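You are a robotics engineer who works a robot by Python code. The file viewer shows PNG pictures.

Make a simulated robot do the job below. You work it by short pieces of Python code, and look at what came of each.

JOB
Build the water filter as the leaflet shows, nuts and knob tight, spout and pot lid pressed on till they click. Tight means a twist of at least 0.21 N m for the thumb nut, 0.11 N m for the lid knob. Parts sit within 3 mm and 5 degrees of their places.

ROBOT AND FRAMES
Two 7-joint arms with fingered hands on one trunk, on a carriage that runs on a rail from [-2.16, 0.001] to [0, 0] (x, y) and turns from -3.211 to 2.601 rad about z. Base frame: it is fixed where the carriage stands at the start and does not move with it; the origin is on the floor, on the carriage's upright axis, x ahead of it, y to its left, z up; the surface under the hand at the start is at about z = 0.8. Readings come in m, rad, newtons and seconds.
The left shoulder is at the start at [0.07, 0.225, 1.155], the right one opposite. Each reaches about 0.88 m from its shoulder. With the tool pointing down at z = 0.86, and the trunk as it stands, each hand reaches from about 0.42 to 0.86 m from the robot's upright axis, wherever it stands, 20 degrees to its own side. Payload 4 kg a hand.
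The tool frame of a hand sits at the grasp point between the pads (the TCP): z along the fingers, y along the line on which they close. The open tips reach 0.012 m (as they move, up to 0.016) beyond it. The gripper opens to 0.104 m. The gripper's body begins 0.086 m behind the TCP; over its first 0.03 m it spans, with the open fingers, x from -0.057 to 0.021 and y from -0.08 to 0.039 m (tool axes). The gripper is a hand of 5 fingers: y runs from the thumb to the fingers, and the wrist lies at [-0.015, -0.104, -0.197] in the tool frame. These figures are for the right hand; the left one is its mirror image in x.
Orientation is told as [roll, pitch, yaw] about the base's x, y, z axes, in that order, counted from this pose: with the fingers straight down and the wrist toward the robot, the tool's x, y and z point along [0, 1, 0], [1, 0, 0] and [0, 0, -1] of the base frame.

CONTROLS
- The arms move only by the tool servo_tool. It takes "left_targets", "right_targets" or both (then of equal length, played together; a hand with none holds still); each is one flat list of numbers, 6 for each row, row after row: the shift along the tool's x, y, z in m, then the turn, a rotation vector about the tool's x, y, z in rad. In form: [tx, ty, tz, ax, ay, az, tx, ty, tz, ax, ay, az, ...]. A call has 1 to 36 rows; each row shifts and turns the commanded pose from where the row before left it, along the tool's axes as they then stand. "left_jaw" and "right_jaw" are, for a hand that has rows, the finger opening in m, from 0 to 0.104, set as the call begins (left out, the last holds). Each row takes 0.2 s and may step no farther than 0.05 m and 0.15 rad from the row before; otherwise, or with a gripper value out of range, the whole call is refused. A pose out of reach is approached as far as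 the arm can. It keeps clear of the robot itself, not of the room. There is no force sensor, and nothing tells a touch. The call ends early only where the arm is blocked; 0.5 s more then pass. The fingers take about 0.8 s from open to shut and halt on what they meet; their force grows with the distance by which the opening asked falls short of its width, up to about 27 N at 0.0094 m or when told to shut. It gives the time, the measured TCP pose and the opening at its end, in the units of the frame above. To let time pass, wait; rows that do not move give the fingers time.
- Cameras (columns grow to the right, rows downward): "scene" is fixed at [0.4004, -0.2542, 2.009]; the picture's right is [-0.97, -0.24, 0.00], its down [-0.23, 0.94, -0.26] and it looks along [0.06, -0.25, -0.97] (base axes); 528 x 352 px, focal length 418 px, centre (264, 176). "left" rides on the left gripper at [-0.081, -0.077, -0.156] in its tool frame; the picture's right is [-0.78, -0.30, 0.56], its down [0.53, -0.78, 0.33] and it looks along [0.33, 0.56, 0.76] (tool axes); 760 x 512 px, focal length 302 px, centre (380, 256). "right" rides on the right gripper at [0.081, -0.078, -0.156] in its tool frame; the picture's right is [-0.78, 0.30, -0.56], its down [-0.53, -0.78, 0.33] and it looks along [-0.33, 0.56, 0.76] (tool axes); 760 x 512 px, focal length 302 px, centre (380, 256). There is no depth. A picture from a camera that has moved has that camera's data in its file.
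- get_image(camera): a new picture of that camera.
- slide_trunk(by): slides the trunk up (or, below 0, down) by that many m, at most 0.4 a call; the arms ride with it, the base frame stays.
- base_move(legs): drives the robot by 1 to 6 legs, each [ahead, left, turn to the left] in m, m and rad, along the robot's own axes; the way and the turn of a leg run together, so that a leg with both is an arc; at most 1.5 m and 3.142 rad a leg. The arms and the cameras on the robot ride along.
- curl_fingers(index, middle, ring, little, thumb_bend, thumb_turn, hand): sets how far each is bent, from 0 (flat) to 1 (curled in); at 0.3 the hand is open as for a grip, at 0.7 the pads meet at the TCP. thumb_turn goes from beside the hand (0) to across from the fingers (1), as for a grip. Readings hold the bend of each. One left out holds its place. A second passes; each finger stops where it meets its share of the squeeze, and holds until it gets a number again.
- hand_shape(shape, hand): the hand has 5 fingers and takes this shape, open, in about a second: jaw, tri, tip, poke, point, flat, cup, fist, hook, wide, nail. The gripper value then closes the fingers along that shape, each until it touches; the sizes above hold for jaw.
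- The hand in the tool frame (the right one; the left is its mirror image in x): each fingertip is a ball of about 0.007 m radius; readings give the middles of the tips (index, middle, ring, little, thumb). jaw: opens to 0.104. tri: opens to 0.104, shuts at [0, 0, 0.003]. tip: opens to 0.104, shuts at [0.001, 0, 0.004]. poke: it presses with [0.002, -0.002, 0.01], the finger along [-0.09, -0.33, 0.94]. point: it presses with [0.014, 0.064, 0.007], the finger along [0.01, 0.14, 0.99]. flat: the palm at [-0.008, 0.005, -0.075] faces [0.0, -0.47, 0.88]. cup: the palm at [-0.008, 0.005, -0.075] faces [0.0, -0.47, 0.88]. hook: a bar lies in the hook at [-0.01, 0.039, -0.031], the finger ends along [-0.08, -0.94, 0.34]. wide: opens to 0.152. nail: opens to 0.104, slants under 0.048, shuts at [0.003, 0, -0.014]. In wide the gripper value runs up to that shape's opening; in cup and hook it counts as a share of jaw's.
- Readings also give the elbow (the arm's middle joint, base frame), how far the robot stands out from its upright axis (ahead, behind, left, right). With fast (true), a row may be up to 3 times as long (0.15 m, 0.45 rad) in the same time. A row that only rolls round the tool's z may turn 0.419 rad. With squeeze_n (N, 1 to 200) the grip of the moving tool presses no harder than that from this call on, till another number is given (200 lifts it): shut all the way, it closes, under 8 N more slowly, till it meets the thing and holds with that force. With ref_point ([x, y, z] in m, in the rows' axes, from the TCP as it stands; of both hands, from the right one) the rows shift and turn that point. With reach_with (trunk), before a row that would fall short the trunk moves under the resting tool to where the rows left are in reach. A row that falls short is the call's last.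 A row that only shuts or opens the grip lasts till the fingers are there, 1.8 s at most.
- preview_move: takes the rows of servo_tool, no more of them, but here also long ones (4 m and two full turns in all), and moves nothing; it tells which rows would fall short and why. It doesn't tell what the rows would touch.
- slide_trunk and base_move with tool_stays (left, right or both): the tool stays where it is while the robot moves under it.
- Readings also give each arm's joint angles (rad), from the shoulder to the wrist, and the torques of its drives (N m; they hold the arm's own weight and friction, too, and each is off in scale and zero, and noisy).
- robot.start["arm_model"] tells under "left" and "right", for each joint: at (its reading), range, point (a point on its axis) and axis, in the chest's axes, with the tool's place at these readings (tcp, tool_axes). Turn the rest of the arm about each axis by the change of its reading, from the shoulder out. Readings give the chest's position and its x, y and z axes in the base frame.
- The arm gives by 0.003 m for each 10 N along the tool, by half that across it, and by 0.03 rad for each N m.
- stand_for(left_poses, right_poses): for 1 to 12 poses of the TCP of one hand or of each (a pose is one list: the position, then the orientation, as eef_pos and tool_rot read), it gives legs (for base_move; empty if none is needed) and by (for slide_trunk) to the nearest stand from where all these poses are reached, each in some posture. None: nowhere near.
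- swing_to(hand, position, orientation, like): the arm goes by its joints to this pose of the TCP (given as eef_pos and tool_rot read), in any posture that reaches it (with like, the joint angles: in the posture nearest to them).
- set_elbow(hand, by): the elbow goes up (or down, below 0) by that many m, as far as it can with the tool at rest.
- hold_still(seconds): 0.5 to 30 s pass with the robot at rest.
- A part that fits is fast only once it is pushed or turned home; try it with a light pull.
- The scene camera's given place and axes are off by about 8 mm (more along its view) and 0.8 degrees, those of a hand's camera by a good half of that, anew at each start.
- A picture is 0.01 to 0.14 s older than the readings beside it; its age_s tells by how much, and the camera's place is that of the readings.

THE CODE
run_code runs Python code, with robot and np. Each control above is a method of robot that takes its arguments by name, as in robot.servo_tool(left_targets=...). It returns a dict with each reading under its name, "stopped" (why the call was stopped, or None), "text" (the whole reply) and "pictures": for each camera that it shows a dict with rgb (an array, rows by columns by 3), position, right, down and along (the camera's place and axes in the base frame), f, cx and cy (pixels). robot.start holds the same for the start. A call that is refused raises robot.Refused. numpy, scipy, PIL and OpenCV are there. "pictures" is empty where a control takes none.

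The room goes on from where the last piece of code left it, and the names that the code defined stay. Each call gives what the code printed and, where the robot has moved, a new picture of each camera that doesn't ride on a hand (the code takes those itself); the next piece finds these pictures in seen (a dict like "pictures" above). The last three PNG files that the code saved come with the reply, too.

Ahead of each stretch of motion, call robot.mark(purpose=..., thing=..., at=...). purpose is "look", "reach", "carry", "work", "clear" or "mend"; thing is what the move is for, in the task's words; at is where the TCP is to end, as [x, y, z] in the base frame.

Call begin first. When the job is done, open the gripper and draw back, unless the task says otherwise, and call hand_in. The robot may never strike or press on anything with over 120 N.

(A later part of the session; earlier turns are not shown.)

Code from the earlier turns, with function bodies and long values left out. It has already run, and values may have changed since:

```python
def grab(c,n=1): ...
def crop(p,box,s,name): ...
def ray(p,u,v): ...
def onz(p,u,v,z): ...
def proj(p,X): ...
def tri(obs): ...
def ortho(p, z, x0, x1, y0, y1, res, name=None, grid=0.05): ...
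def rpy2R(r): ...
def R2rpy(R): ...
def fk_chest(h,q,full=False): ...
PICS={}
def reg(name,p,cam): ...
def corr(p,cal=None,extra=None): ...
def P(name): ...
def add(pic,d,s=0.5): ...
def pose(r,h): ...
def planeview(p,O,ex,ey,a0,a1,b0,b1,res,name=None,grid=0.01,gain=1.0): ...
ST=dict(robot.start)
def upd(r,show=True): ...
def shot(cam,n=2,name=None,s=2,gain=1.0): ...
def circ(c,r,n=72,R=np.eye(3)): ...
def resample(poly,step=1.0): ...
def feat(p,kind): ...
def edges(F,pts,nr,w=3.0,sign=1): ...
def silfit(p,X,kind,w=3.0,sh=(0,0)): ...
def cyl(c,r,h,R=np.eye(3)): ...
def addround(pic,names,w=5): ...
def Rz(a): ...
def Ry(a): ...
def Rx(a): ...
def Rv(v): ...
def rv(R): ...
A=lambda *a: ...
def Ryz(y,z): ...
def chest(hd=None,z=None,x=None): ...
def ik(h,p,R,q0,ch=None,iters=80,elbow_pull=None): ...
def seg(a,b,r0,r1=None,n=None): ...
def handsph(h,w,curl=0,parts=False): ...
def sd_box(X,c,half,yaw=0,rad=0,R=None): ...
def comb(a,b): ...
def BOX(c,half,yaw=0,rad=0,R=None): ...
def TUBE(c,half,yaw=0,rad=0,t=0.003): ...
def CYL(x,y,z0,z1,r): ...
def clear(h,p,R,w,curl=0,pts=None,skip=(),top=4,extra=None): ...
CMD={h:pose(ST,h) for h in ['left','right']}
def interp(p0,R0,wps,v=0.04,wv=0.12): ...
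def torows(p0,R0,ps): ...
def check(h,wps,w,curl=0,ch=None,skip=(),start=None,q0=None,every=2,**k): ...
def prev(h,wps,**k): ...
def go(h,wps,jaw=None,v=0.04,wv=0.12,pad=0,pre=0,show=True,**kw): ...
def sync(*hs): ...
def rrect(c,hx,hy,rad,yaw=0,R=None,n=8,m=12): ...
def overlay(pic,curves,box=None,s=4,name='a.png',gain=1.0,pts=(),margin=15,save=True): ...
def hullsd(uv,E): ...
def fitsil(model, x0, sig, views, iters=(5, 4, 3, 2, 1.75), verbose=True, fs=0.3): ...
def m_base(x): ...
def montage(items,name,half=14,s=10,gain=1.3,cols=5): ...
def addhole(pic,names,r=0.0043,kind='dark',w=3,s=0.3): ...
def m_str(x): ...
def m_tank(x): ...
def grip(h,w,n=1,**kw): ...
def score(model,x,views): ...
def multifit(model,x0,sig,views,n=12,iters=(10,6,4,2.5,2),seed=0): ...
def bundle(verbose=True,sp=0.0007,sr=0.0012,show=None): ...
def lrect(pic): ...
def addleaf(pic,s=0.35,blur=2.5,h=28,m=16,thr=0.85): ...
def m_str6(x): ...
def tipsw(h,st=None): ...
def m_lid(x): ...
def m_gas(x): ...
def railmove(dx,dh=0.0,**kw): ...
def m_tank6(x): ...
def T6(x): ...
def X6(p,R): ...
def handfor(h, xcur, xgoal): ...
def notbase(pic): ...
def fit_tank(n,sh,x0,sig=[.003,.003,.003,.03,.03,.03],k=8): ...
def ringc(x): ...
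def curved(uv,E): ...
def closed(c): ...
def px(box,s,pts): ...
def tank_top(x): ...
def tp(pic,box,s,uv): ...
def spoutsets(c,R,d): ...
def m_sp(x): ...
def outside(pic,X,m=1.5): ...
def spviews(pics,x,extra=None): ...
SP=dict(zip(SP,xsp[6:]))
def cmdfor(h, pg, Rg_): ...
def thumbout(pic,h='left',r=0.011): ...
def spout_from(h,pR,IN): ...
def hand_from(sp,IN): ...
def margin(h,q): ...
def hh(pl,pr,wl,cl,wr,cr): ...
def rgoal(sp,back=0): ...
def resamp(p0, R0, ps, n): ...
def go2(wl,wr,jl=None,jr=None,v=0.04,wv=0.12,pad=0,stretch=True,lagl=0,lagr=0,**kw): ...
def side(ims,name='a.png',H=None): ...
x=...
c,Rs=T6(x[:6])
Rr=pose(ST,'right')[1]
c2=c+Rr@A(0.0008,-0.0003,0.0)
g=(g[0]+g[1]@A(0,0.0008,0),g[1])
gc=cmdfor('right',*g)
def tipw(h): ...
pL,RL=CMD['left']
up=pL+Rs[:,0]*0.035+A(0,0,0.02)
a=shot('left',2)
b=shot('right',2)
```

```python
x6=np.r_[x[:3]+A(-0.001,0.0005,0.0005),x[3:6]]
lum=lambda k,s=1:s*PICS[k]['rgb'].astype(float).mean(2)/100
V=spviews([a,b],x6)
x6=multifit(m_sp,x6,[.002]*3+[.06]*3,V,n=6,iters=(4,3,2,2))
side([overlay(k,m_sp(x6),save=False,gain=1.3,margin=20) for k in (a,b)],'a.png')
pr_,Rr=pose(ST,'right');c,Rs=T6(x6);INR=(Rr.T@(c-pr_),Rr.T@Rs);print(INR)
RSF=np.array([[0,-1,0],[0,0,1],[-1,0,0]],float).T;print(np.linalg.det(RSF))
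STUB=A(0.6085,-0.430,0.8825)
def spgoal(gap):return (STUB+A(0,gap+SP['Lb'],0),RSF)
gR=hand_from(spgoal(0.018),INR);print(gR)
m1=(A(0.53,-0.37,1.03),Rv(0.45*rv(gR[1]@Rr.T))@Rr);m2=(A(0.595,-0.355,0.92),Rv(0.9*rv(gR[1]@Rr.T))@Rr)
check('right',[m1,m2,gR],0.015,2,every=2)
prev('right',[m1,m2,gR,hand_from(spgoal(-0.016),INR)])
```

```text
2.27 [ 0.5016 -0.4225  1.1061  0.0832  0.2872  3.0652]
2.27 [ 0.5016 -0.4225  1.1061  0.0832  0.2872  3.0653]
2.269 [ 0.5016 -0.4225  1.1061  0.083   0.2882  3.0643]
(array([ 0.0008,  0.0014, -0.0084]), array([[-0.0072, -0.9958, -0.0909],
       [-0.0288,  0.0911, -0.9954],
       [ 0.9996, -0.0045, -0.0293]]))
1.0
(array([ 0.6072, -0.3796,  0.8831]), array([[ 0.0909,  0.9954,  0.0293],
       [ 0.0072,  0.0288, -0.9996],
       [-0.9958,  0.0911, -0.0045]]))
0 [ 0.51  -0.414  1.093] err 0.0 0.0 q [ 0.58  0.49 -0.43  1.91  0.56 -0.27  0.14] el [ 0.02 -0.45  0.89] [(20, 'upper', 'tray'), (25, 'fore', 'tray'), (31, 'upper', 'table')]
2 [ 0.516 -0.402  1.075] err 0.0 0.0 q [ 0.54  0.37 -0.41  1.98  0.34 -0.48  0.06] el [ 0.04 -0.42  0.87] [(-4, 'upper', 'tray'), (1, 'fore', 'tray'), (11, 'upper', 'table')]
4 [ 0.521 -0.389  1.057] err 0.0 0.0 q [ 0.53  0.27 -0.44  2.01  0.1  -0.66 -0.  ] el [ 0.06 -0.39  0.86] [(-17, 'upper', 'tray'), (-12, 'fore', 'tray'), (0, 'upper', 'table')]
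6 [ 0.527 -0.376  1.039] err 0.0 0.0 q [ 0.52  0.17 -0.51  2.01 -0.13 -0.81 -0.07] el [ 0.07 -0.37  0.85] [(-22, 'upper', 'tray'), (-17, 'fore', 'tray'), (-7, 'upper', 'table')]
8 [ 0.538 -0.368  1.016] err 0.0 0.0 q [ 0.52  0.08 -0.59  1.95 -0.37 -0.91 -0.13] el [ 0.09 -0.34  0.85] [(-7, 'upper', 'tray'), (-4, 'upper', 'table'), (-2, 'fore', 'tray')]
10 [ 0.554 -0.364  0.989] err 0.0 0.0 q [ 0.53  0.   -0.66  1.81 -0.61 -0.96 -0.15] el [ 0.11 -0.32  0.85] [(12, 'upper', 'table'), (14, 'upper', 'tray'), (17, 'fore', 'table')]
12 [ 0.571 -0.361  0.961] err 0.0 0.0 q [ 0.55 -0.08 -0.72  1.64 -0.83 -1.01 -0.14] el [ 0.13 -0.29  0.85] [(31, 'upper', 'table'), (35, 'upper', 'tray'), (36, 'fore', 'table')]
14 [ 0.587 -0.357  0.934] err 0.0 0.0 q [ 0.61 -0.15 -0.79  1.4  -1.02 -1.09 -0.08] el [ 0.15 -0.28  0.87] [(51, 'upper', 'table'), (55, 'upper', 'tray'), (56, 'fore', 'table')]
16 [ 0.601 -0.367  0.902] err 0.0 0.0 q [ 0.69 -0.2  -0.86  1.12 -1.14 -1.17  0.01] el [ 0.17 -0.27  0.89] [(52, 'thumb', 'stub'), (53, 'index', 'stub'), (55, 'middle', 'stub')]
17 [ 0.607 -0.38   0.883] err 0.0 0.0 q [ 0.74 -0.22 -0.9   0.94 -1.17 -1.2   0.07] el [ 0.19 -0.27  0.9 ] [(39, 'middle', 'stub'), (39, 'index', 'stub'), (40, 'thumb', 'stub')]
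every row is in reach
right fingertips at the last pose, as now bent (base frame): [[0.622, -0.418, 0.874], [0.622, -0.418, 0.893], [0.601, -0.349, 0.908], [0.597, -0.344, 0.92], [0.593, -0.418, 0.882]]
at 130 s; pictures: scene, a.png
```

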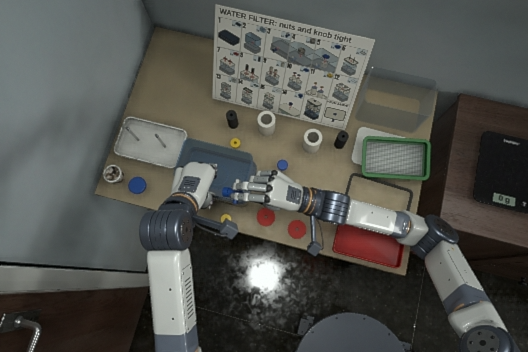

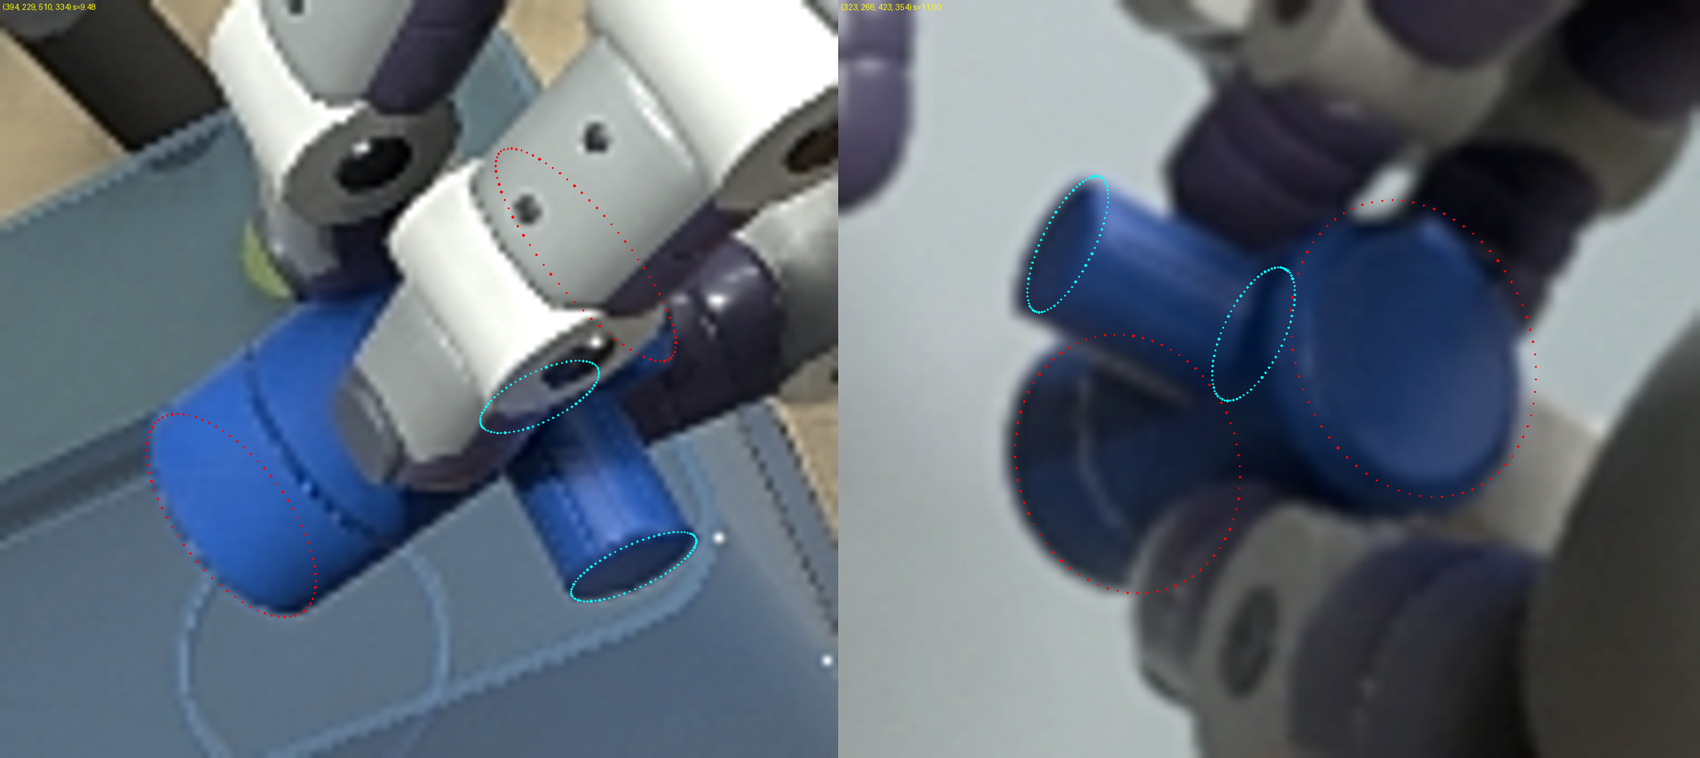

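```python
def ik_elbow(h,p,R,q0,dz,ch=None):
    q=np.array(q0,float);z0=ik(h,p,R,q,ch)[3][3][2]
    for it in range(300):
        P_,R_,pts,axs=fk_chest(h,q,True);J=np.vstack([np.cross(axs,P_-pts).T,0.3*axs.T]);n=np.linalg.svd(J)[2][-1]
        e1=fk_chest(h,q+0.01*n,True)[2][3][2]-pts[3][2]
        q,ep,er,pw=ik(h,p,R,q+0.03*n*np.sign(e1)*np.sign(dz),ch,iters=6)
        if abs(pw[3][2]-z0)>=abs(dz):break
    return q,pw
q1,pw=ik_elbow('right',*CMD['right'],ST['right_joint angles'],0.12);print(q1,pw[3])
rr=lambda f:Rv(f*rv(gR[1]@Rr.T))@Rr
wR=[(A(0.505,-0.37,1.075),rr(0.45)),(A(0.53,-0.345,0.99),rr(0.8)),(A(0.585,-0.355,0.905),rr(1.0)),gR]
check('right',wR,0.015,2,every=2,q0=q1)
# left: flat hand over the tank
def flatpose(palm,yaw,pitch=np.arcsin(0.47)):
    R=Rz(yaw)@Ry(-pitch)@rpy2R([0,0,0]);return palm-R@A(0.008,0.005,-0.075),R
pf=flatpose(A(0.635,-0.462,0.96),-1.3);print(pf,pf[1]@A(0,-0.47,0.88))
pfh=flatpose(A(0.66,-0.47,1.13),-1.4)
check('left',[pfh,pf],0.04,0,every=3)
prev('left',[pfh,pf])
```

```text
[ 1.0472  0.8804 -1.1447  1.8737 -1.1524 -0.3906  2.3644] [-0.0134 -0.5486  1.0253]
0 [ 0.507 -0.414  1.099] err 0.0 0.0 q [ 1.14  0.9  -1.26  1.93 -0.9  -0.46  2.08] el [-0.01 -0.55  1.05] [(123, 'thumb', 'tank'), (135, 'little', 'tank'), (144, 'ring', 'tank')]
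2 [ 0.506 -0.402  1.092] err 0.0 0.0 q [ 1.34  0.89 -1.46  2.02 -0.55 -0.65  1.67] el [ 0.   -0.56  1.08] [(120, 'thumb', 'tank'), (142, 'little', 'tank'), (144, 'middle', 'tank')]
4 [ 0.506 -0.389  1.085] err 0.0 0.0 q [ 1.47  0.82 -1.59  2.08 -0.33 -0.87  1.38] el [ 0.03 -0.56  1.11] [(119, 'thumb', 'tank'), (141, 'middle', 'tank'), (141, 'index', 'tank')]
6 [ 0.505 -0.376  1.078] err 0.0 0.0 q [ 1.55  0.71 -1.66  2.11 -0.19 -1.1   1.16] el [ 0.07 -0.55  1.13] [(120, 'thumb', 'tank'), (139, 'index', 'tank'), (140, 'middle', 'tank')]
8 [ 0.509 -0.366  1.061] err 0.0 0.0 q [ 1.59  0.58 -1.72  2.08 -0.11 -1.32  0.99] el [ 0.11 -0.53  1.14] [(113, 'thumb', 'tank'), (128, 'index', 'tank'), (130, 'middle', 'tank')]
10 [ 0.518 -0.358  1.032] err 0.0 0.0 q [ 1.58  0.42 -1.79  1.99 -0.08 -1.51  0.87] el [ 0.15 -0.5   1.13] [(99, 'thumb', 'tank'), (111, 'index', 'tank'), (113, 'middle', 'tank')]
12 [ 0.526 -0.349  1.004] err 0.0 0.0 q [ 1.56  0.26 -1.85  1.85 -0.05 -1.66  0.75] el [ 0.19 -0.46  1.12] [(92, 'thumb', 'tank'), (100, 'index', 'tank'), (102, 'middle', 'tank')]
14 [ 0.544 -0.348  0.969] err 0.0 0.0 q [ 1.51  0.11 -1.92  1.64 -0.03 -1.73  0.66] el [ 0.22 -0.42  1.11] [(86, 'thumb', 'tank'), (89, 'middle', 'tank'), (91, 'index', 'tank')]
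16 [ 0.571 -0.352  0.926] err 0.0 0.0 q [ 1.42 -0.05 -1.99  1.32 -0.01 -1.71  0.59] el [ 0.25 -0.37  1.08] [(73, 'index', 'stub'), (79, 'middle', 'stub'), (81, 'thumb', 'stub')]
18 [ 0.607 -0.38   0.883] err 0.0 0.0 q [ 1.31 -0.17 -2.04  0.94 -0.04 -1.54  0.57] el [ 0.25 -0.33  1.04] [(39, 'middle', 'stub'), (39, 'index', 'stub'), (40, 'thumb', 'stub')]
(array([ 0.6355, -0.4939,  0.8915]), array([[ 0.9636,  0.2361,  0.1257],
       [ 0.2675, -0.8505, -0.4529],
       [ 0.    ,  0.47  , -0.8827]])) [-0.0003  0.0012 -0.9976]
0 [ 0.589 -0.438  1.102] err 0.0 0.0 q [ 1.71  0.06 -1.3   0.7   1.71 -1.07 -0.28] el [ 0.46 -0.02  1.19] [(131, 'thumb', 'tank'), (136, 'middle', 'tank'), (137, 'index', 'tank')]
3 [ 0.657 -0.502  1.061] err 0.0024 0.005 q [ 1.62 -0.18 -1.12  0.15  1.87 -0.75 -0.83] el [ 0.42 -0.08  1.16] [(85, 'thumb', 'tank'), (107, 'middle', 'tank'), (107, 'index', 'tank')]
6 [ 0.644 -0.497  0.959] err 0.0 0.0 q [ 1.41 -0.01 -1.29  0.56  1.71 -0.51 -0.52] el [ 0.45 -0.04  1.09] [(2, 'thumb', 'tank'), (19, 'ring', 'tank'), (21, 'little', 'tank')]
8 [ 0.636 -0.494  0.891] err 0.0 0.0 q [ 1.31  0.01 -1.35  0.61  1.65 -0.38 -0.45] el [ 0.45 -0.03  1.05] [(-11, 'thumb', 'tank'), (-7, 'palm', 'tank'), (2, 'thumb', 'stub')]
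left hand would fall short: row 4 (row 4: the arm is stretched; short by 0.005 m and 0.017 rad; another posture of the arm reaches the last pose; with reach_with the robot looks for a place from which the rows are in reach)
left fingertips at the last pose, as now bent (base frame): [[0.643, -0.521, 0.901], [0.638, -0.467, 0.932], [0.651, -0.457, 0.938], [0.661, -0.45, 0.943], [0.63, -0.472, 0.875]]
at 130 s; pictures: scene
```

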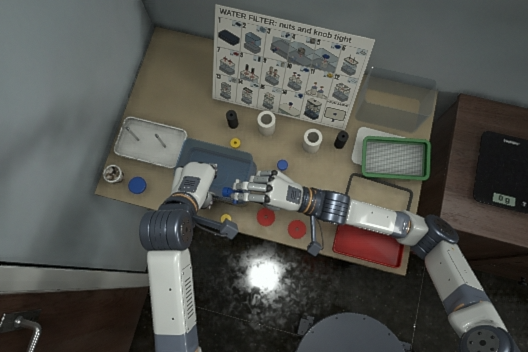

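```python
def simpath(h,wps,w,curl,q0=None,start=None,ch=None,skip=(),**k):
    p0,R0=start or CMD[h];q=np.array(ST[h+'_joint angles']) if q0 is None else q0;out=[]
    for p,R in interp(p0,R0,wps,**k):
        q,ep,er,pts=ik(h,p,R,q,ch);out.append((p,R,q,ep,pts,clear(h,p,R,w,curl,pts,skip,1)[0]))
    return out
def summ(o):
    Q=np.array([t[2] for t in o]);print('n',len(o),'min clear',min(t[5] for t in o),'maxerr',round(max(t[3] for t in o),4),'max dq',np.abs(np.diff(Q,axis=0)).max().round(2),'q4max',Q[:,3].max().round(2),'end q',Q[-1].round(2),'el',o[-1][4][3].round(2),'min el z',min(t[4][3][2] for t in o).round(3))
for p1,f1 in [(A(0.52,-0.36,1.13),0.5),(A(0.52,-0.33,1.13),0.5),(A(0.50,-0.36,1.14),0.7),(A(0.53,-0.30,1.12),0.4),(A(0.53,-0.34,1.15),0.6),(A(0.52,-0.30,1.12),0.25)]:
    wR=[(p1,rr(f1)),(A(0.57,-0.335,0.97),rr(0.92)),(A(0.60,-0.355,0.90),rr(1.0)),gR]
    print(p1,f1);summ(simpath('right',wR,0.015,2))
```

```text
[ 0.52 -0.36  1.13] 0.5
n 19 min clear (9, 'upper', 'tray') maxerr 0.0 max dq 0.23 q4max 2.08 end q [ 0.87 -0.15 -1.16  0.94 -0.91 -1.32  0.15] el [ 0.2  -0.3   0.92] min el z 0.884
[ 0.52 -0.33  1.13] 0.5
n 19 min clear (5, 'upper', 'tray') maxerr 0.0 max dq 0.23 q4max 2.1 end q [ 0.86 -0.15 -1.16  0.94 -0.92 -1.32  0.15] el [ 0.2  -0.3   0.92] min el z 0.88
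[ 0.5  -0.36  1.14] 0.7
n 20 min clear (11, 'upper', 'tray') maxerr 0.0 max dq 0.23 q4max 2.11 end q [ 0.91 -0.14 -1.25  0.94 -0.84 -1.36  0.18] el [ 0.2  -0.31  0.93] min el z 0.886
[ 0.53 -0.3   1.12] 0.4
n 19 min clear (-4, 'upper', 'tray') maxerr 0.0 max dq 0.23 q4max 2.09 end q [ 0.83 -0.17 -1.08  0.94 -1.   -1.29  0.12] el [ 0.2  -0.29  0.92] min el z 0.871
[ 0.53 -0.34  1.15] 0.6
n 19 min clear (11, 'upper', 'tray') maxerr 0.0 max dq 0.23 q4max 2.07 end q [ 0.89 -0.14 -1.22  0.94 -0.86 -1.35  0.17] el [ 0.2  -0.31  0.93] min el z 0.886
[ 0.52 -0.3   1.12] 0.25
n 19 min clear (-12, 'upper', 'tray') maxerr 0.0 max dq 0.23 q4max 2.12 end q [ 0.8  -0.18 -1.03  0.94 -1.05 -1.26  0.11] el [ 0.19 -0.29  0.91] min el z 0.862
at 130 s; pictures: none, as the robot has not moved
```

```python
w1=(A(0.50,-0.395,1.125),rr(0.3))
o=simpath('right',[w1],0.015,2);summ(o)
q1,pw=ik_elbow('right',*w1,o[-1][2],0.10);print(q1,pw[3])
wR=[(A(0.515,-0.35,1.07),rr(0.65)),(A(0.555,-0.34,0.97),rr(0.92)),(A(0.60,-0.355,0.90),rr(1.0)),gR]
o2=simpath('right',wR,0.015,2,q0=q1,start=w1);summ(o2)
pfh=flatpose(A(0.655,-0.44,1.15),-1.4);pfh=(pfh[0],Rv(0.5*rv(pfh[1]@CMD['left'][1].T))@CMD['left'][1]);pfh=(A(0.64,-0.435,1.10),pfh[1])
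ol=simpath('left',[pfh],0.04,3);summ(ol)
def armdist(tl,tr,wl=0.04,cl=3,wr=0.015,cr=2):
    SS=[]
    for h,t,w,c in (('left',tl,wl,cl),('right',tr,wr,cr)):
        S={k:np.c_[v[:,:3]@t[1].T+t[0],v[:,3]] for k,v in (handsph(h,w,c) if c!='flat' else flatsph(h)).items()};S['fore']=seg(t[4][3],t[4][5],0.05,0.042);SS.append(S)
    return min((round(1000*float((np.linalg.norm(v[:,None,:3]-v2[None,:,:3],axis=-1)-v[:,3][:,None]-v2[:,3][None]).min())),k,k2) for k,v in SS[0].items() for k2,v2 in SS[1].items())
print([armdist(ol[min(i,len(ol)-1)],t) for i,t in enumerate(o)]);print([armdist(ol[-1],t) for t in o2])
```

```text
n 5 min clear (12, 'upper', 'tray') maxerr 0.0 max dq 0.15 q4max 2.11 end q [ 0.69  0.34 -0.45  2.11  0.17 -0.88  0.06] el [ 0.08 -0.43  0.9 ] min el z 0.887
[ 1.001   0.6848 -0.8873  2.1068 -0.0003 -0.8376  0.665 ] [ 0.0395 -0.5252  0.9967]
n 15 min clear (39, 'middle', 'stub') maxerr 0.0 max dq 0.19 q4max 2.11 end q [ 1.07 -0.11 -1.56  0.94 -0.53 -1.47  0.31] el [ 0.22 -0.33  0.97] min el z 0.971
n 2 min clear (127, 'thumb', 'tank') maxerr 0.0 max dq 0.14 q4max 0.67 end q [ 1.68  0.05 -1.23  0.54  1.74 -1.   -0.46] el [ 0.46 -0.02  1.18] min el z 1.178
[(72, 'thumb', 'index'), (96, 'cam', 'index'), (87, 'cam', 'index'), (78, 'cam', 'index'), (69, 'cam', 'index')]
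[(66, 'cam', 'index'), (64, 'cam', 'palm'), (62, 'cam', 'palm'), (63, 'cam', 'palm'), (69, 'cam', 'palm'), (76, 'cam', 'palm'), (90, 'cam', 'palm'), (106, 'thumb', 'middle'), (110, 'thumb', 'middle'), (118, 'thumb', 'middle'), (129, 'thumb', 'middle'), (135, 'thumb', 'little'), (143, 'thumb', 'little'), (156, 'thumb', 'little'), (160, 'thumb', 'little')]
at 130 s; pictures: none, as the robot has not moved
```

```python
w1=(A(0.51,-0.41,1.145),rr(0.18))
o=simpath('right',[w1],0.015,2);summ(o)
q1,pw=ik_elbow('right',*w1,o[-1][2],0.09);print(q1,pw[3])
o2=simpath('right',wR,0.015,2,q0=q1,start=w1);summ(o2)
print([armdist(ol[min(i,len(ol)-1)],t) for i,t in enumerate(o)]);print(min(armdist(ol[-1],t) for t in o2))
if min(t[5] for t in o)[0]>20 and min(t[5] for t in o2)[0]>20:
    robot.mark(purpose='carry',thing='spout',at=[float(v) for v in gR[0]])
    go2([pfh],[w1],stretch=False)
    upd(robot.set_elbow(hand='right',by=0.09))
```

```text
n 3 min clear (24, 'upper', 'tray') maxerr 0.0 max dq 0.17 q4max 2.01 end q [ 0.71  0.41 -0.4   2.01  0.38 -0.66  0.12] el [ 0.06 -0.45  0.91] min el z 0.897
[ 0.9831  0.7325 -0.8327  2.0133  0.0246 -0.5675  0.8462] [ 0.0234 -0.531   0.999 ]
n 17 min clear (39, 'middle', 'stub') maxerr 0.0 max dq 0.19 q4max 2.09 end q [ 1.09 -0.11 -1.6   0.94 -0.49 -1.48  0.33] el [ 0.23 -0.33  0.98] min el z 0.977
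[(70, 'thumb', 'index'), (84, 'cam', 'index'), (69, 'cam', 'index')]
(57, 'cam', 'palm')
left t 131.5 pos [ 0.6406 -0.4353  1.0998] err mm [ 0.6 -0.3 -0.2] rot err [0.001 0.002 0.008] w 0.0416 
  q [1.674, 0.051, -1.211, 0.548, 1.716, -1.004, -0.456] el [0.4646, -0.0233, 1.177]
right t 131.5 pos [ 0.5113 -0.4114  1.1452] err mm [ 1.3 -1.4  0.2] rot err [-0.001 -0.001 -0.005] w 0.0127 
  q [0.723, 0.408, -0.419, 2.002, 0.372, -0.649, 0.136] el [0.0659, -0.4537, 0.9079]
t 132.8 stopped None base [0.0001, -0.0007, -0.547] chest z 1.134
  left [0.6403, -0.435, 1.0998] [-0.032, -0.284, -1.426] w 0.0416 q [1.686, 0.056, -1.264, 0.55, 1.766, -0.988, -0.457] el [0.4674, -0.0232, 1.1819]
  right [0.5111, -0.4113, 1.1453] [-0.517, -1.1, 0.369] w 0.0141 q [0.979, 0.717, -0.827, 2.002, 0.023, -0.562, 0.834] el [0.0243, -0.5294, 0.9977]
at 133 s; pictures: scene
```

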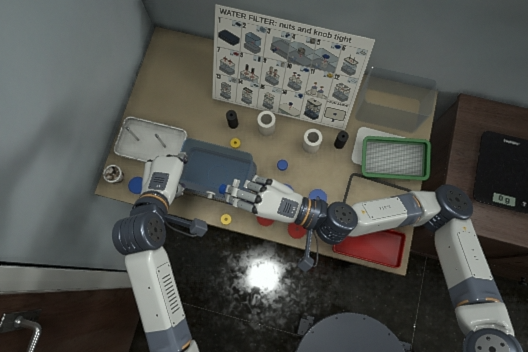

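```python
wR[-1]=(gR[0],gR[1],0.015)
go('right',wR)
upd(robot.hand_shape(shape='flat',hand='left'),False);print(ST['left_fingertips'],ST['left_bend'])
a=shot('left',2,'l.png',1.5);b=shot('right',2,'r.png',1.5);print(ST['right_fingertips'])
```

```text
right t 137.1 pos [ 0.6092 -0.3809  0.8837] err mm [ 2.  -1.3  0.6] rot err [ 0.003 -0.002  0.001] w 0.0124 
  q [1.089, -0.117, -1.595, 0.927, -0.492, -1.466, 0.34] el [0.2271, -0.3329, 0.9789] chest z 1.1331 
  tq [18.53, -2.36, 3.85, 2.99, -1.06, -0.19, 0.07]
[[-0.011, 0.0921, -0.02], [0.0111, 0.1026, -0.0171], [0.0329, 0.0901, -0.0155], [0.0565, 0.0663, -0.0269], [-0.0466, 0.0535, -0.0468]] [0.04, 0.03, 0.07, 0.16, 0.32, 0.05]
pic L76
pic R77
[[0.0087, 0.0126, 0.0045], [-0.0082, 0.0137, 0.0041], [-0.0254, -0.0043, -0.0658], [-0.0367, -0.0059, -0.0707], [0.0006, -0.0159, 0.0021]]
at 138 s; pictures: scene, l.png, r.png
```

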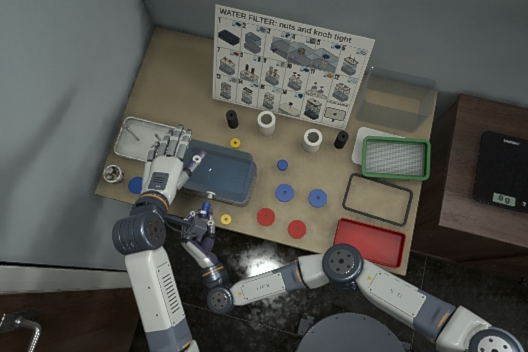

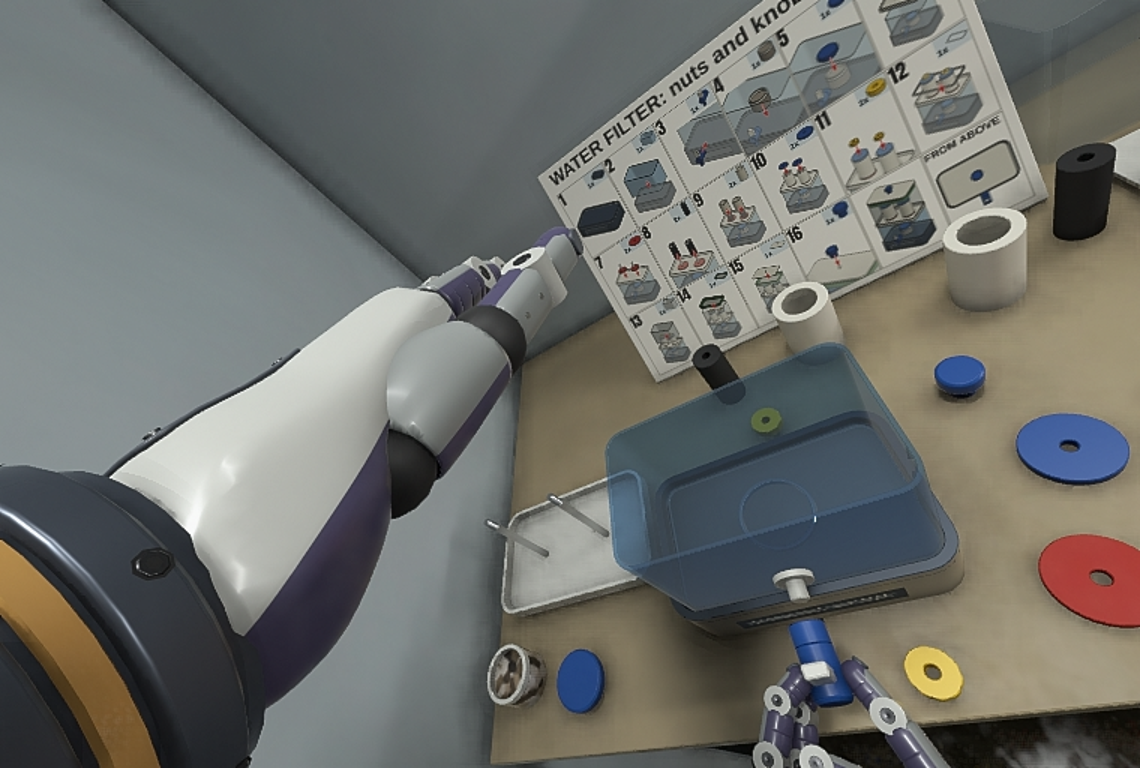

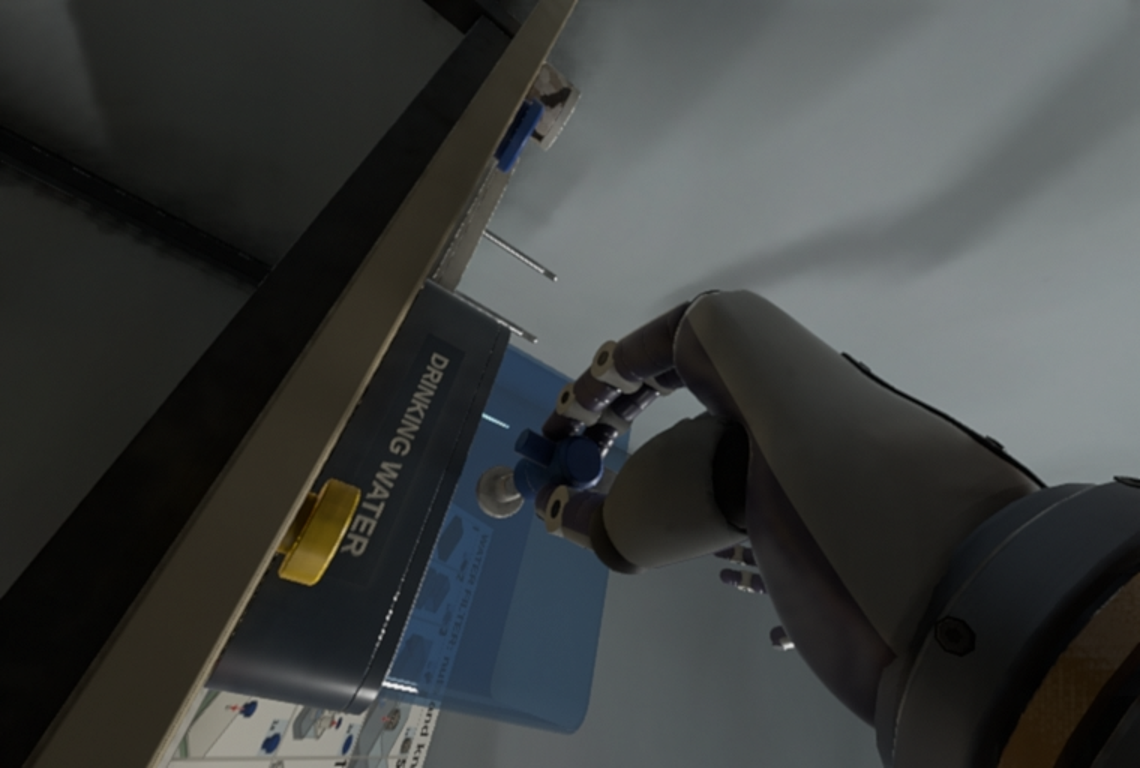

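```python
a=shot('left',4);b=shot('right',6)
Ry_=np.array([[1,0,0],[0,0,1],[0,-1,0]],float)  # third column along +y
def m_stub(x):
    c=x[:3];Rb=Rx(-np.pi/2)
    return [cyl(c-A(0,x[4]/2,0),x[3],x[4],Rb),cyl(c-A(0,x[4]+x[6]/2,0),x[5],x[6],Rb)]
xst=np.r_[STUB,0.0055,0.0115,0.012,0.004]
x6=X6(*spout_from('right',pose(ST,'right'),INR));print(x6)
side([overlay(a,m_sp(x6)+m_stub(xst),save=False,gain=1.2,margin=12),overlay(b,m_sp(x6)+m_stub(xst),save=False,gain=2.5,margin=12)],'a.png')
overlay(b,[],box=(300,30,400,130),s=9,gain=2.5,name='b.png')
overlay(b,[],box=(170,305,260,400),s=9,gain=2,name='c.png')
```

```text
pic L78
pic R79
[ 0.6104 -0.3724  0.8835 -1.5694  0.0034  1.5745]
at 138 s; pictures: a.png, b.png, c.png
```

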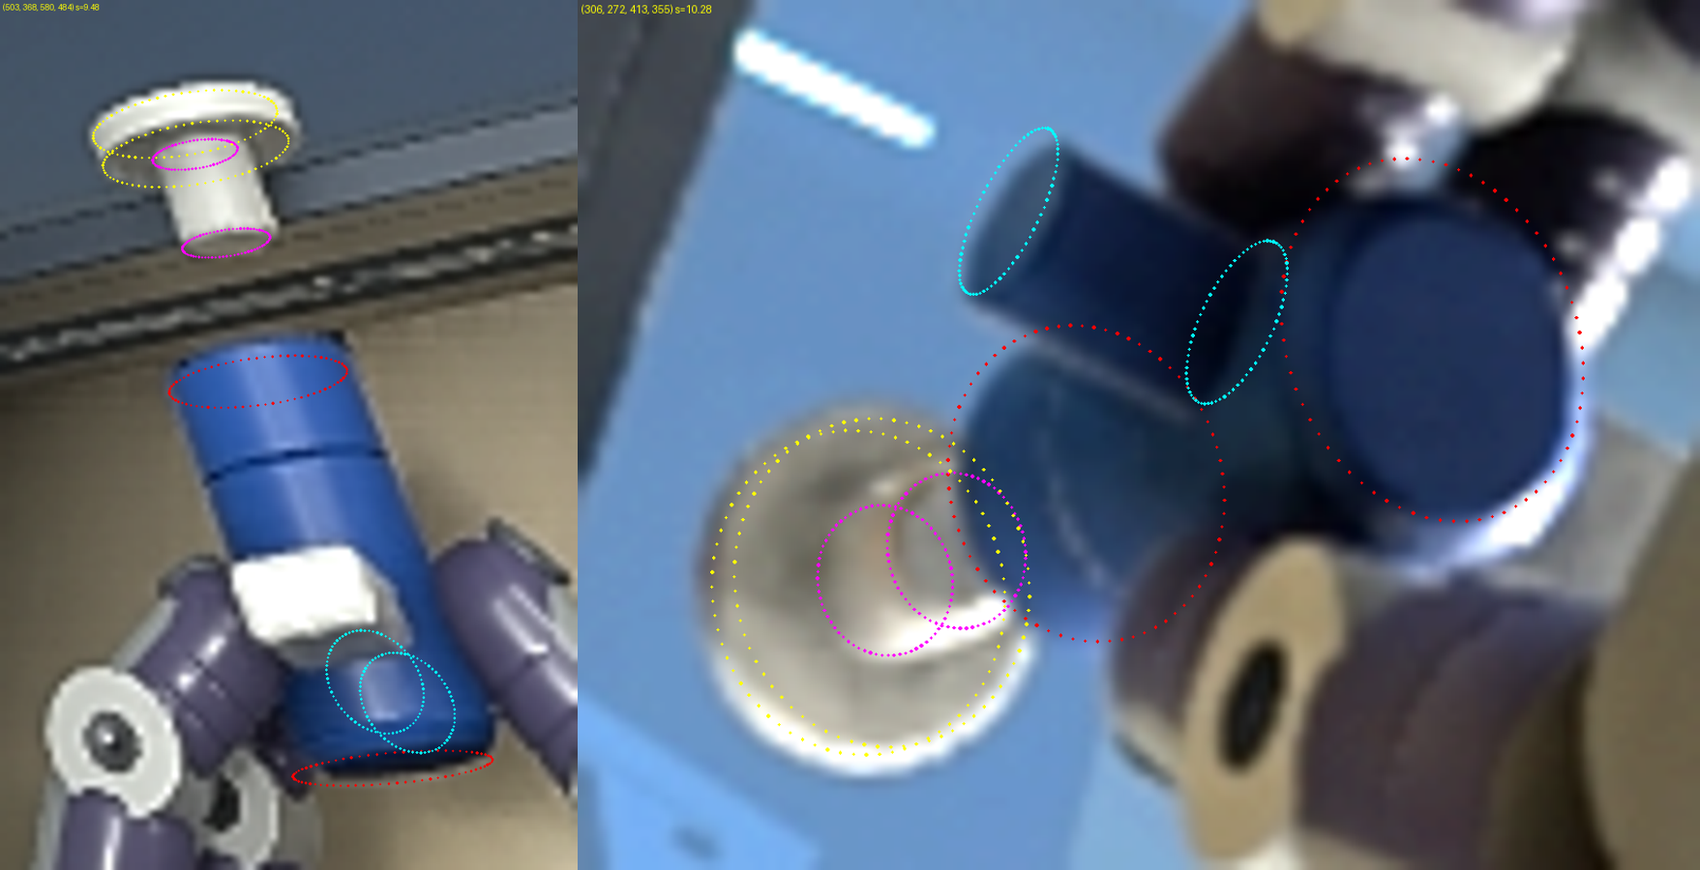

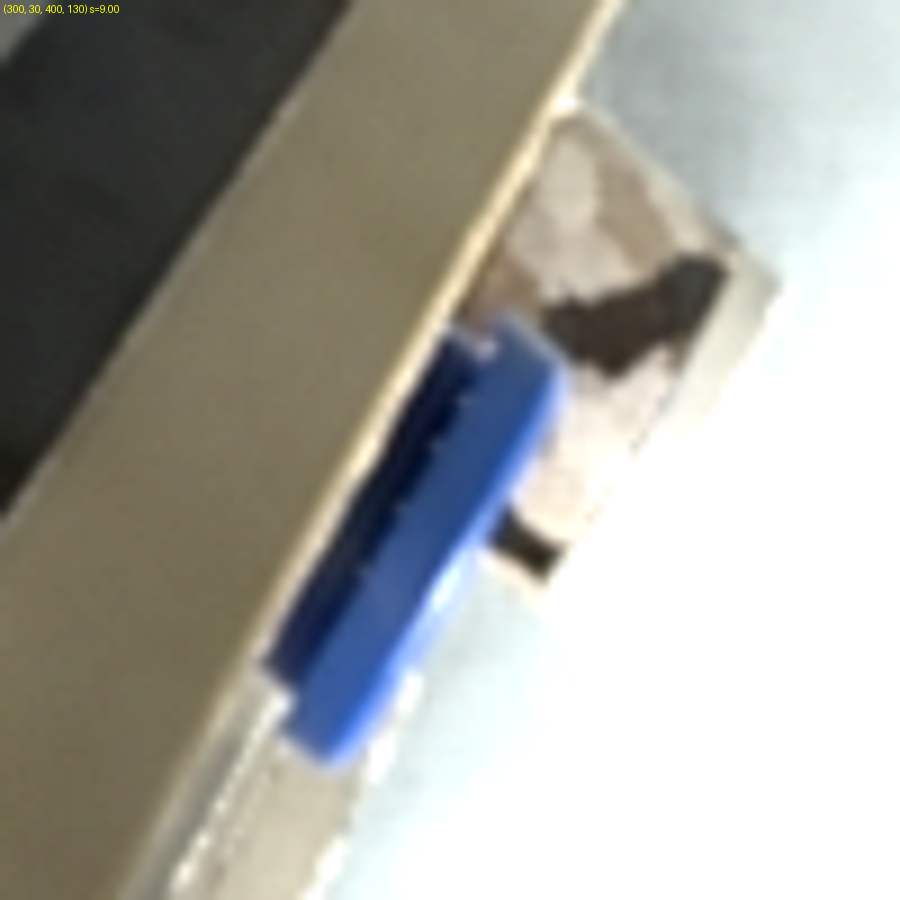

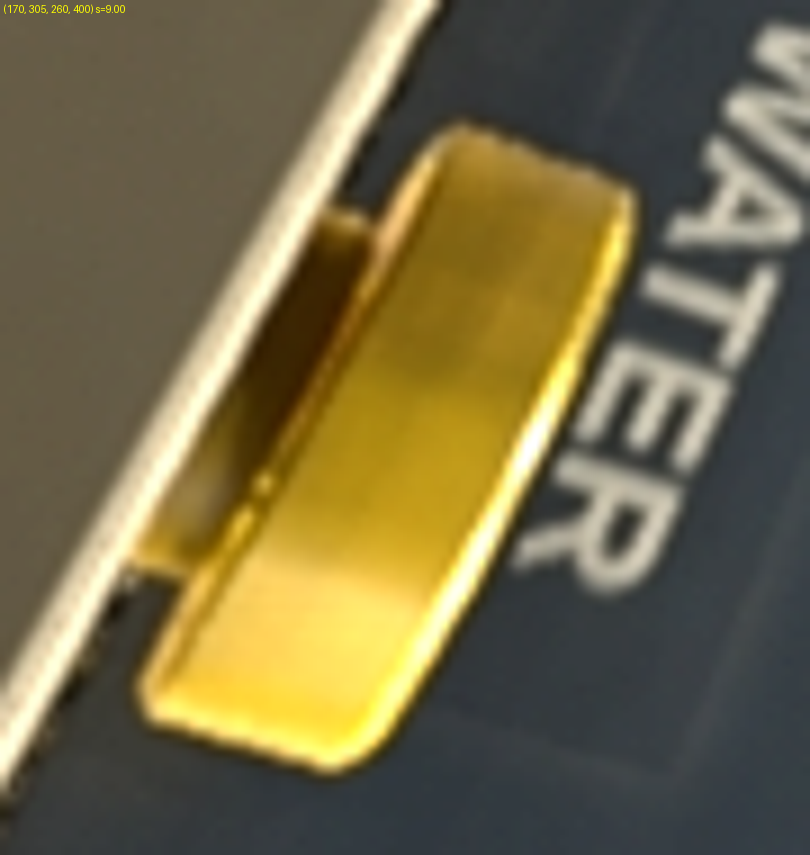

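```python
A0,B0=a,b
pf=flatpose(A(0.622,-0.474,0.992),-1.3,0.51)
sync('left')
o=simpath('left',[(pf[0],pf[1],0.03)],0.04,3,skip=('tank',));summ(o)
robot.mark(purpose='reach',thing='lower tank (steady it)',at=[float(v) for v in pf[0]])
go('left',[(pf[0]+A(0,0,0.03),pf[1],0.04),(pf[0],pf[1],0.015)])
a=shot('left',4,'l.png',1.5);b=shot('right',6,'r.png',1.5,gain=1.6)
```

```text
n 7 min clear (32, 'thumb', 'stub') maxerr 0.0 max dq 0.09 q4max 0.74 end q [ 1.36  0.01 -1.38  0.67  1.55 -0.38 -0.28] el [ 0.45 -0.03  1.07] min el z 1.066
left t 139.8 pos [ 0.6239 -0.5084  0.9248] err mm [ 1.  -1.2  0.7] rot err [-0.008 -0.006 -0.006] w 0.0 
  q [1.358, 0.014, -1.375, 0.668, 1.573, -0.37, -0.316] el [0.4531, -0.0318, 1.0683] chest z 1.1334 
  tq [20.11, -1.32, 4.29, 1.83, 0.08, 1.01, 0.07]
pic L80
pic R81
at 140 s; pictures: scene, l.png, r.png
```

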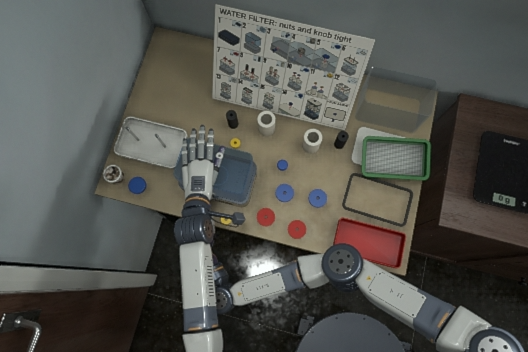

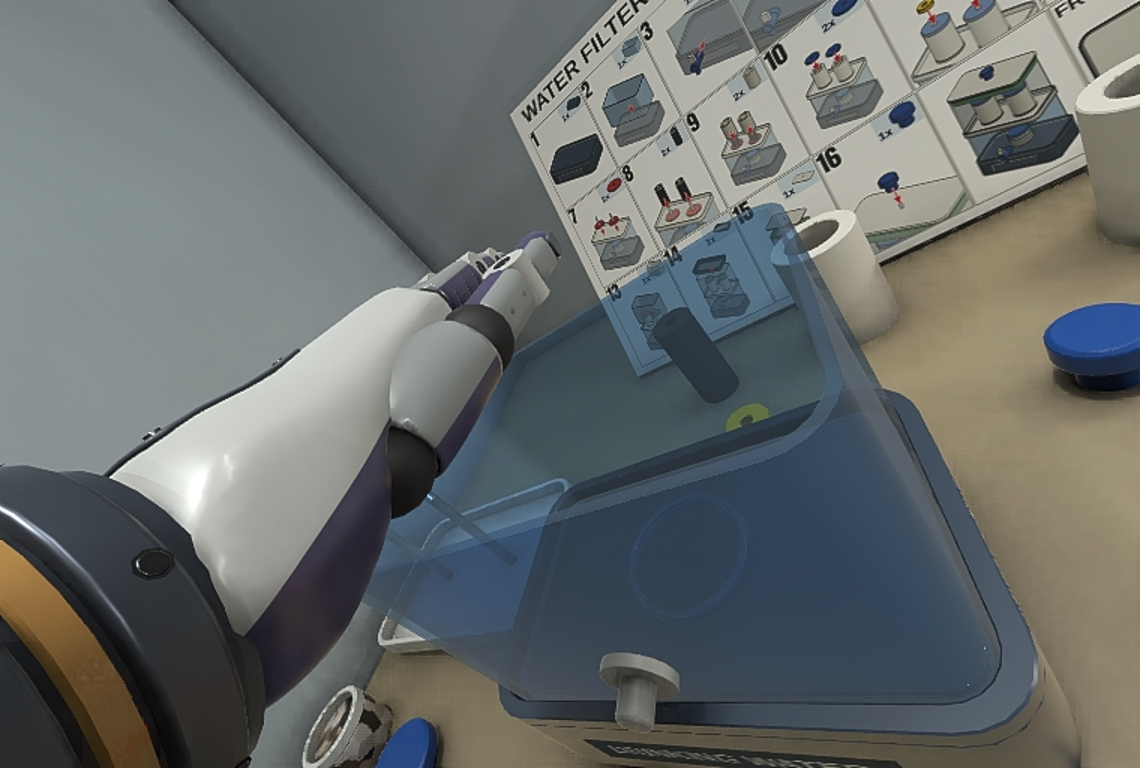

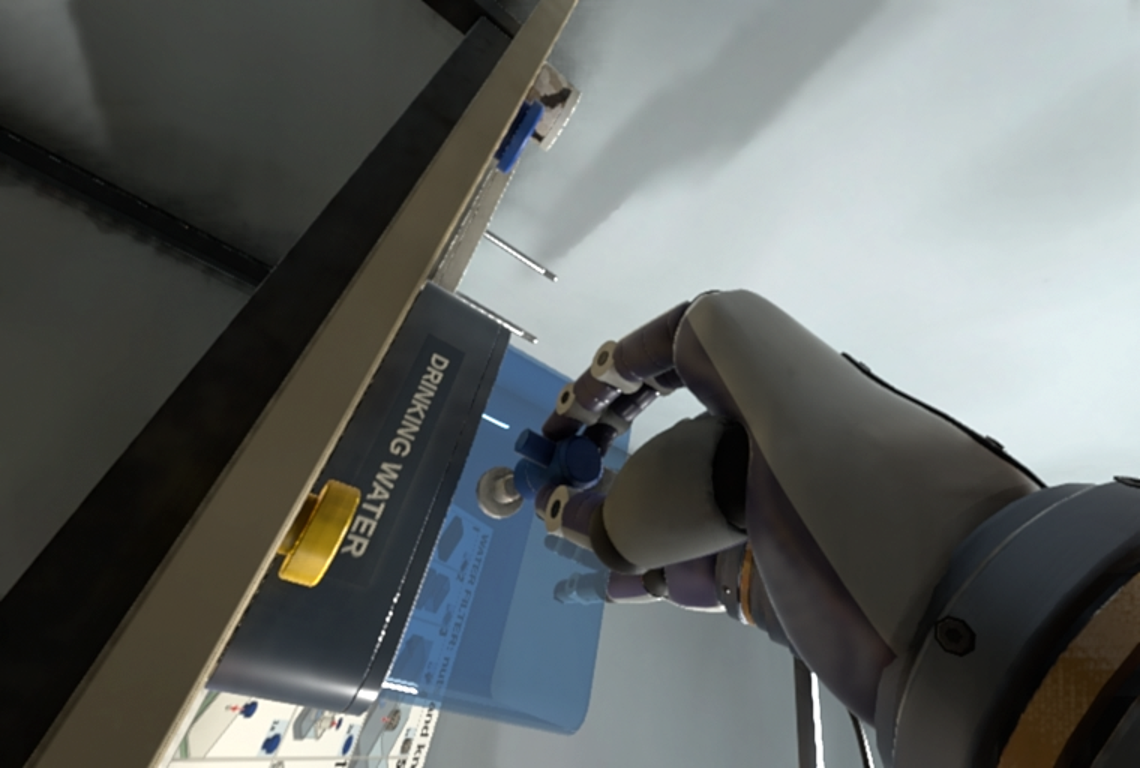

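```python
def sv_stub(k,x,extra=None):
    M=m_stub(x);V=[]
    for i in (0,1):
        f=outside(k,M[1-i]);V.append((k,'white',i,f if extra is None else (lambda pts,nr,f=f:f(pts,nr)&extra(pts,nr))))
    return V
xst=np.r_[STUB,0.0058,0.0115,0.013,0.004]
for it in range(2):
    V=sv_stub(A0,xst)+sv_stub(a,xst)+[(b,-feat(PICS[b],'blue'),1,outside(b,m_sp(x6)[0]))]
    xst=fitsil(m_stub,xst,[.002]*3+[.001,.002,.001,.001],V,iters=(3,2,2))
x6b=x6.copy()
for it in range(2):
    M=m_sp(x6b)
    V=[(A0,'blue',0,None),(b,-lum(b),1,outside(b,M[0])),(b,-lum(b),0,lambda pts,nr:(nr[:,0]<-0.3)&(nr[:,1]<0.2)&outside(b,M[1])(pts,nr))]
    x6b=fitsil(m_sp,x6b,[.002]*3+[.05]*3,V,iters=(3,2,2))
side([overlay(A0,m_sp(x6b)+m_stub(xst),save=False,gain=1.2,margin=12),overlay(a,m_stub(xst),save=False,gain=1.5,margin=8),overlay(b,m_sp(x6b)+m_stub(xst),save=False,gain=2.5,margin=12)],'a.png')
c,Rs=T6(x6b);print('socket',c+Rs[:,0]*SP['Lb'],Rs[:,0],'stub',xst[:3])
```

```text
fit [ 0.6089 -0.4313  0.8832  0.0061  0.0109  0.0131  0.0047] 
 sd [0.0001 0.0001 0.0001 0.0001 0.0002 0.0001 0.0001] n/med [(21, 1.3), (33, 1.21), (44, 0.26), (85, 0.11), (79, 0.42)]
fit [ 0.6089 -0.4313  0.8832  0.0061  0.0109  0.0131  0.0047] 
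 sd [0.0001 0.0002 0.0001 0.0001 0.0002 0.0001 0.0001] n/med [(24, 1.3), (31, 1.15), (48, 0.26), (87, 0.11), (78, 0.43)]
fit [ 0.6086 -0.3741  0.8845 -1.5409  0.0041  1.6666] 
 sd [0.0002 0.0001 0.0001 0.0065 0.0084 0.0091] n/med [(145, 0.26), (36, 0.11), (20, 0.65)]
fit [ 0.6086 -0.3741  0.8845 -1.541   0.0023  1.6689] 
 sd [0.0002 0.0001 0.0001 0.0065 0.0082 0.0091] n/med [(145, 0.26), (38, 0.12), (19, 0.59)]
socket [ 0.6098 -0.4149  0.8844] [ 0.0298 -0.9996 -0.0023] stub [ 0.6089 -0.4313  0.8832]
at 140 s; pictures: a.png
```

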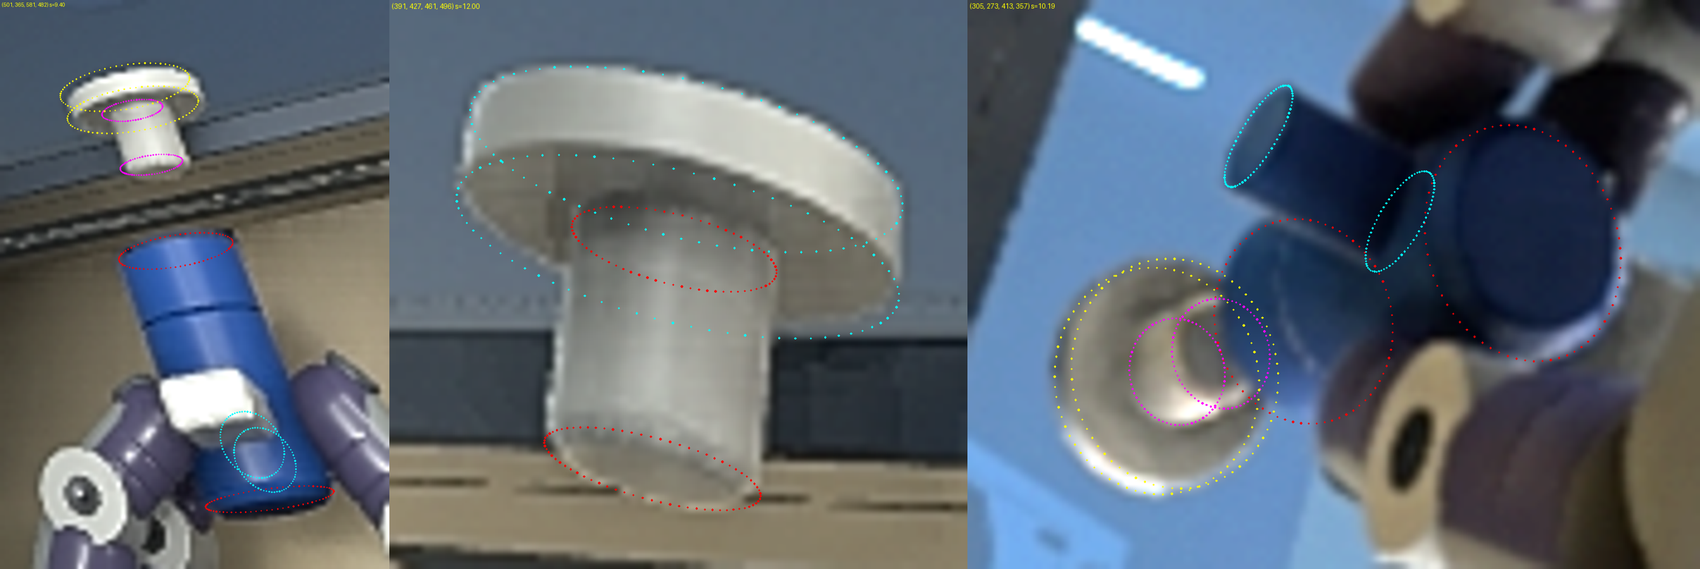

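```python
xs2=xst.copy()
for it in range(2):
    V=sv_stub(A0,xs2)+[(b,-feat(PICS[b],'blue'),1,outside(b,m_sp(x6b)[0]))]
    xs2=fitsil(m_stub,xs2,[.002]*3+[0,0,0,0],V,iters=(3,2,2))
def boxpts(c,R,h,n=12):
    o=[];t=np.linspace(-1,1,n)
    for ax in range(3):
        for s1 in(-1,1):
            for s2 in(-1,1):
                q=np.zeros((n,3));q[:,ax]=t;q[:,(ax+1)%3]=s1;q[:,(ax+2)%3]=s2;o.append(q)
    return (np.vstack(o)*h)@R.T+c
def lever(x,a0=0.0105,ha=0.0035,hn=0.007,top=0.029):
    c,R=T6(x[:6]);return boxpts(c+R@A(a0,(top+0.01)/2,0),R,A(ha,(top-0.01)/2,hn))
x6c=x6b.copy();x6c[5]=np.pi/2
side([overlay(A0,m_sp(x6b)[:1]+[lever(x6b)],save=False,gain=0.9,margin=8),overlay(A0,m_sp(x6c)[:1]+[lever(x6c)],save=False,gain=0.9,margin=8)],'a.png')
side([overlay(b,m_sp(x6b)+[lever(x6b)],save=False,gain=2.5,margin=8),overlay(b,m_sp(x6c)+[lever(x6c)],save=False,gain=2.5,margin=8)],'b.png')
```

```text
fit [ 0.608  -0.4302  0.8823  0.0061  0.0109  0.0131  0.0047] 
 sd [0.0001 0.0001 0.0001 0.     0.     0.     0.    ] n/med [(20, 0.25), (38, 0.14), (82, 0.28)]
fit [ 0.608  -0.4302  0.8823  0.0061  0.0109  0.0131  0.0047] 
 sd [0.0001 0.0001 0.0001 0.     0.     0.     0.    ] n/med [(17, 0.26), (38, 0.15), (82, 0.27)]
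at 140 s; pictures: a.png, b.png
```

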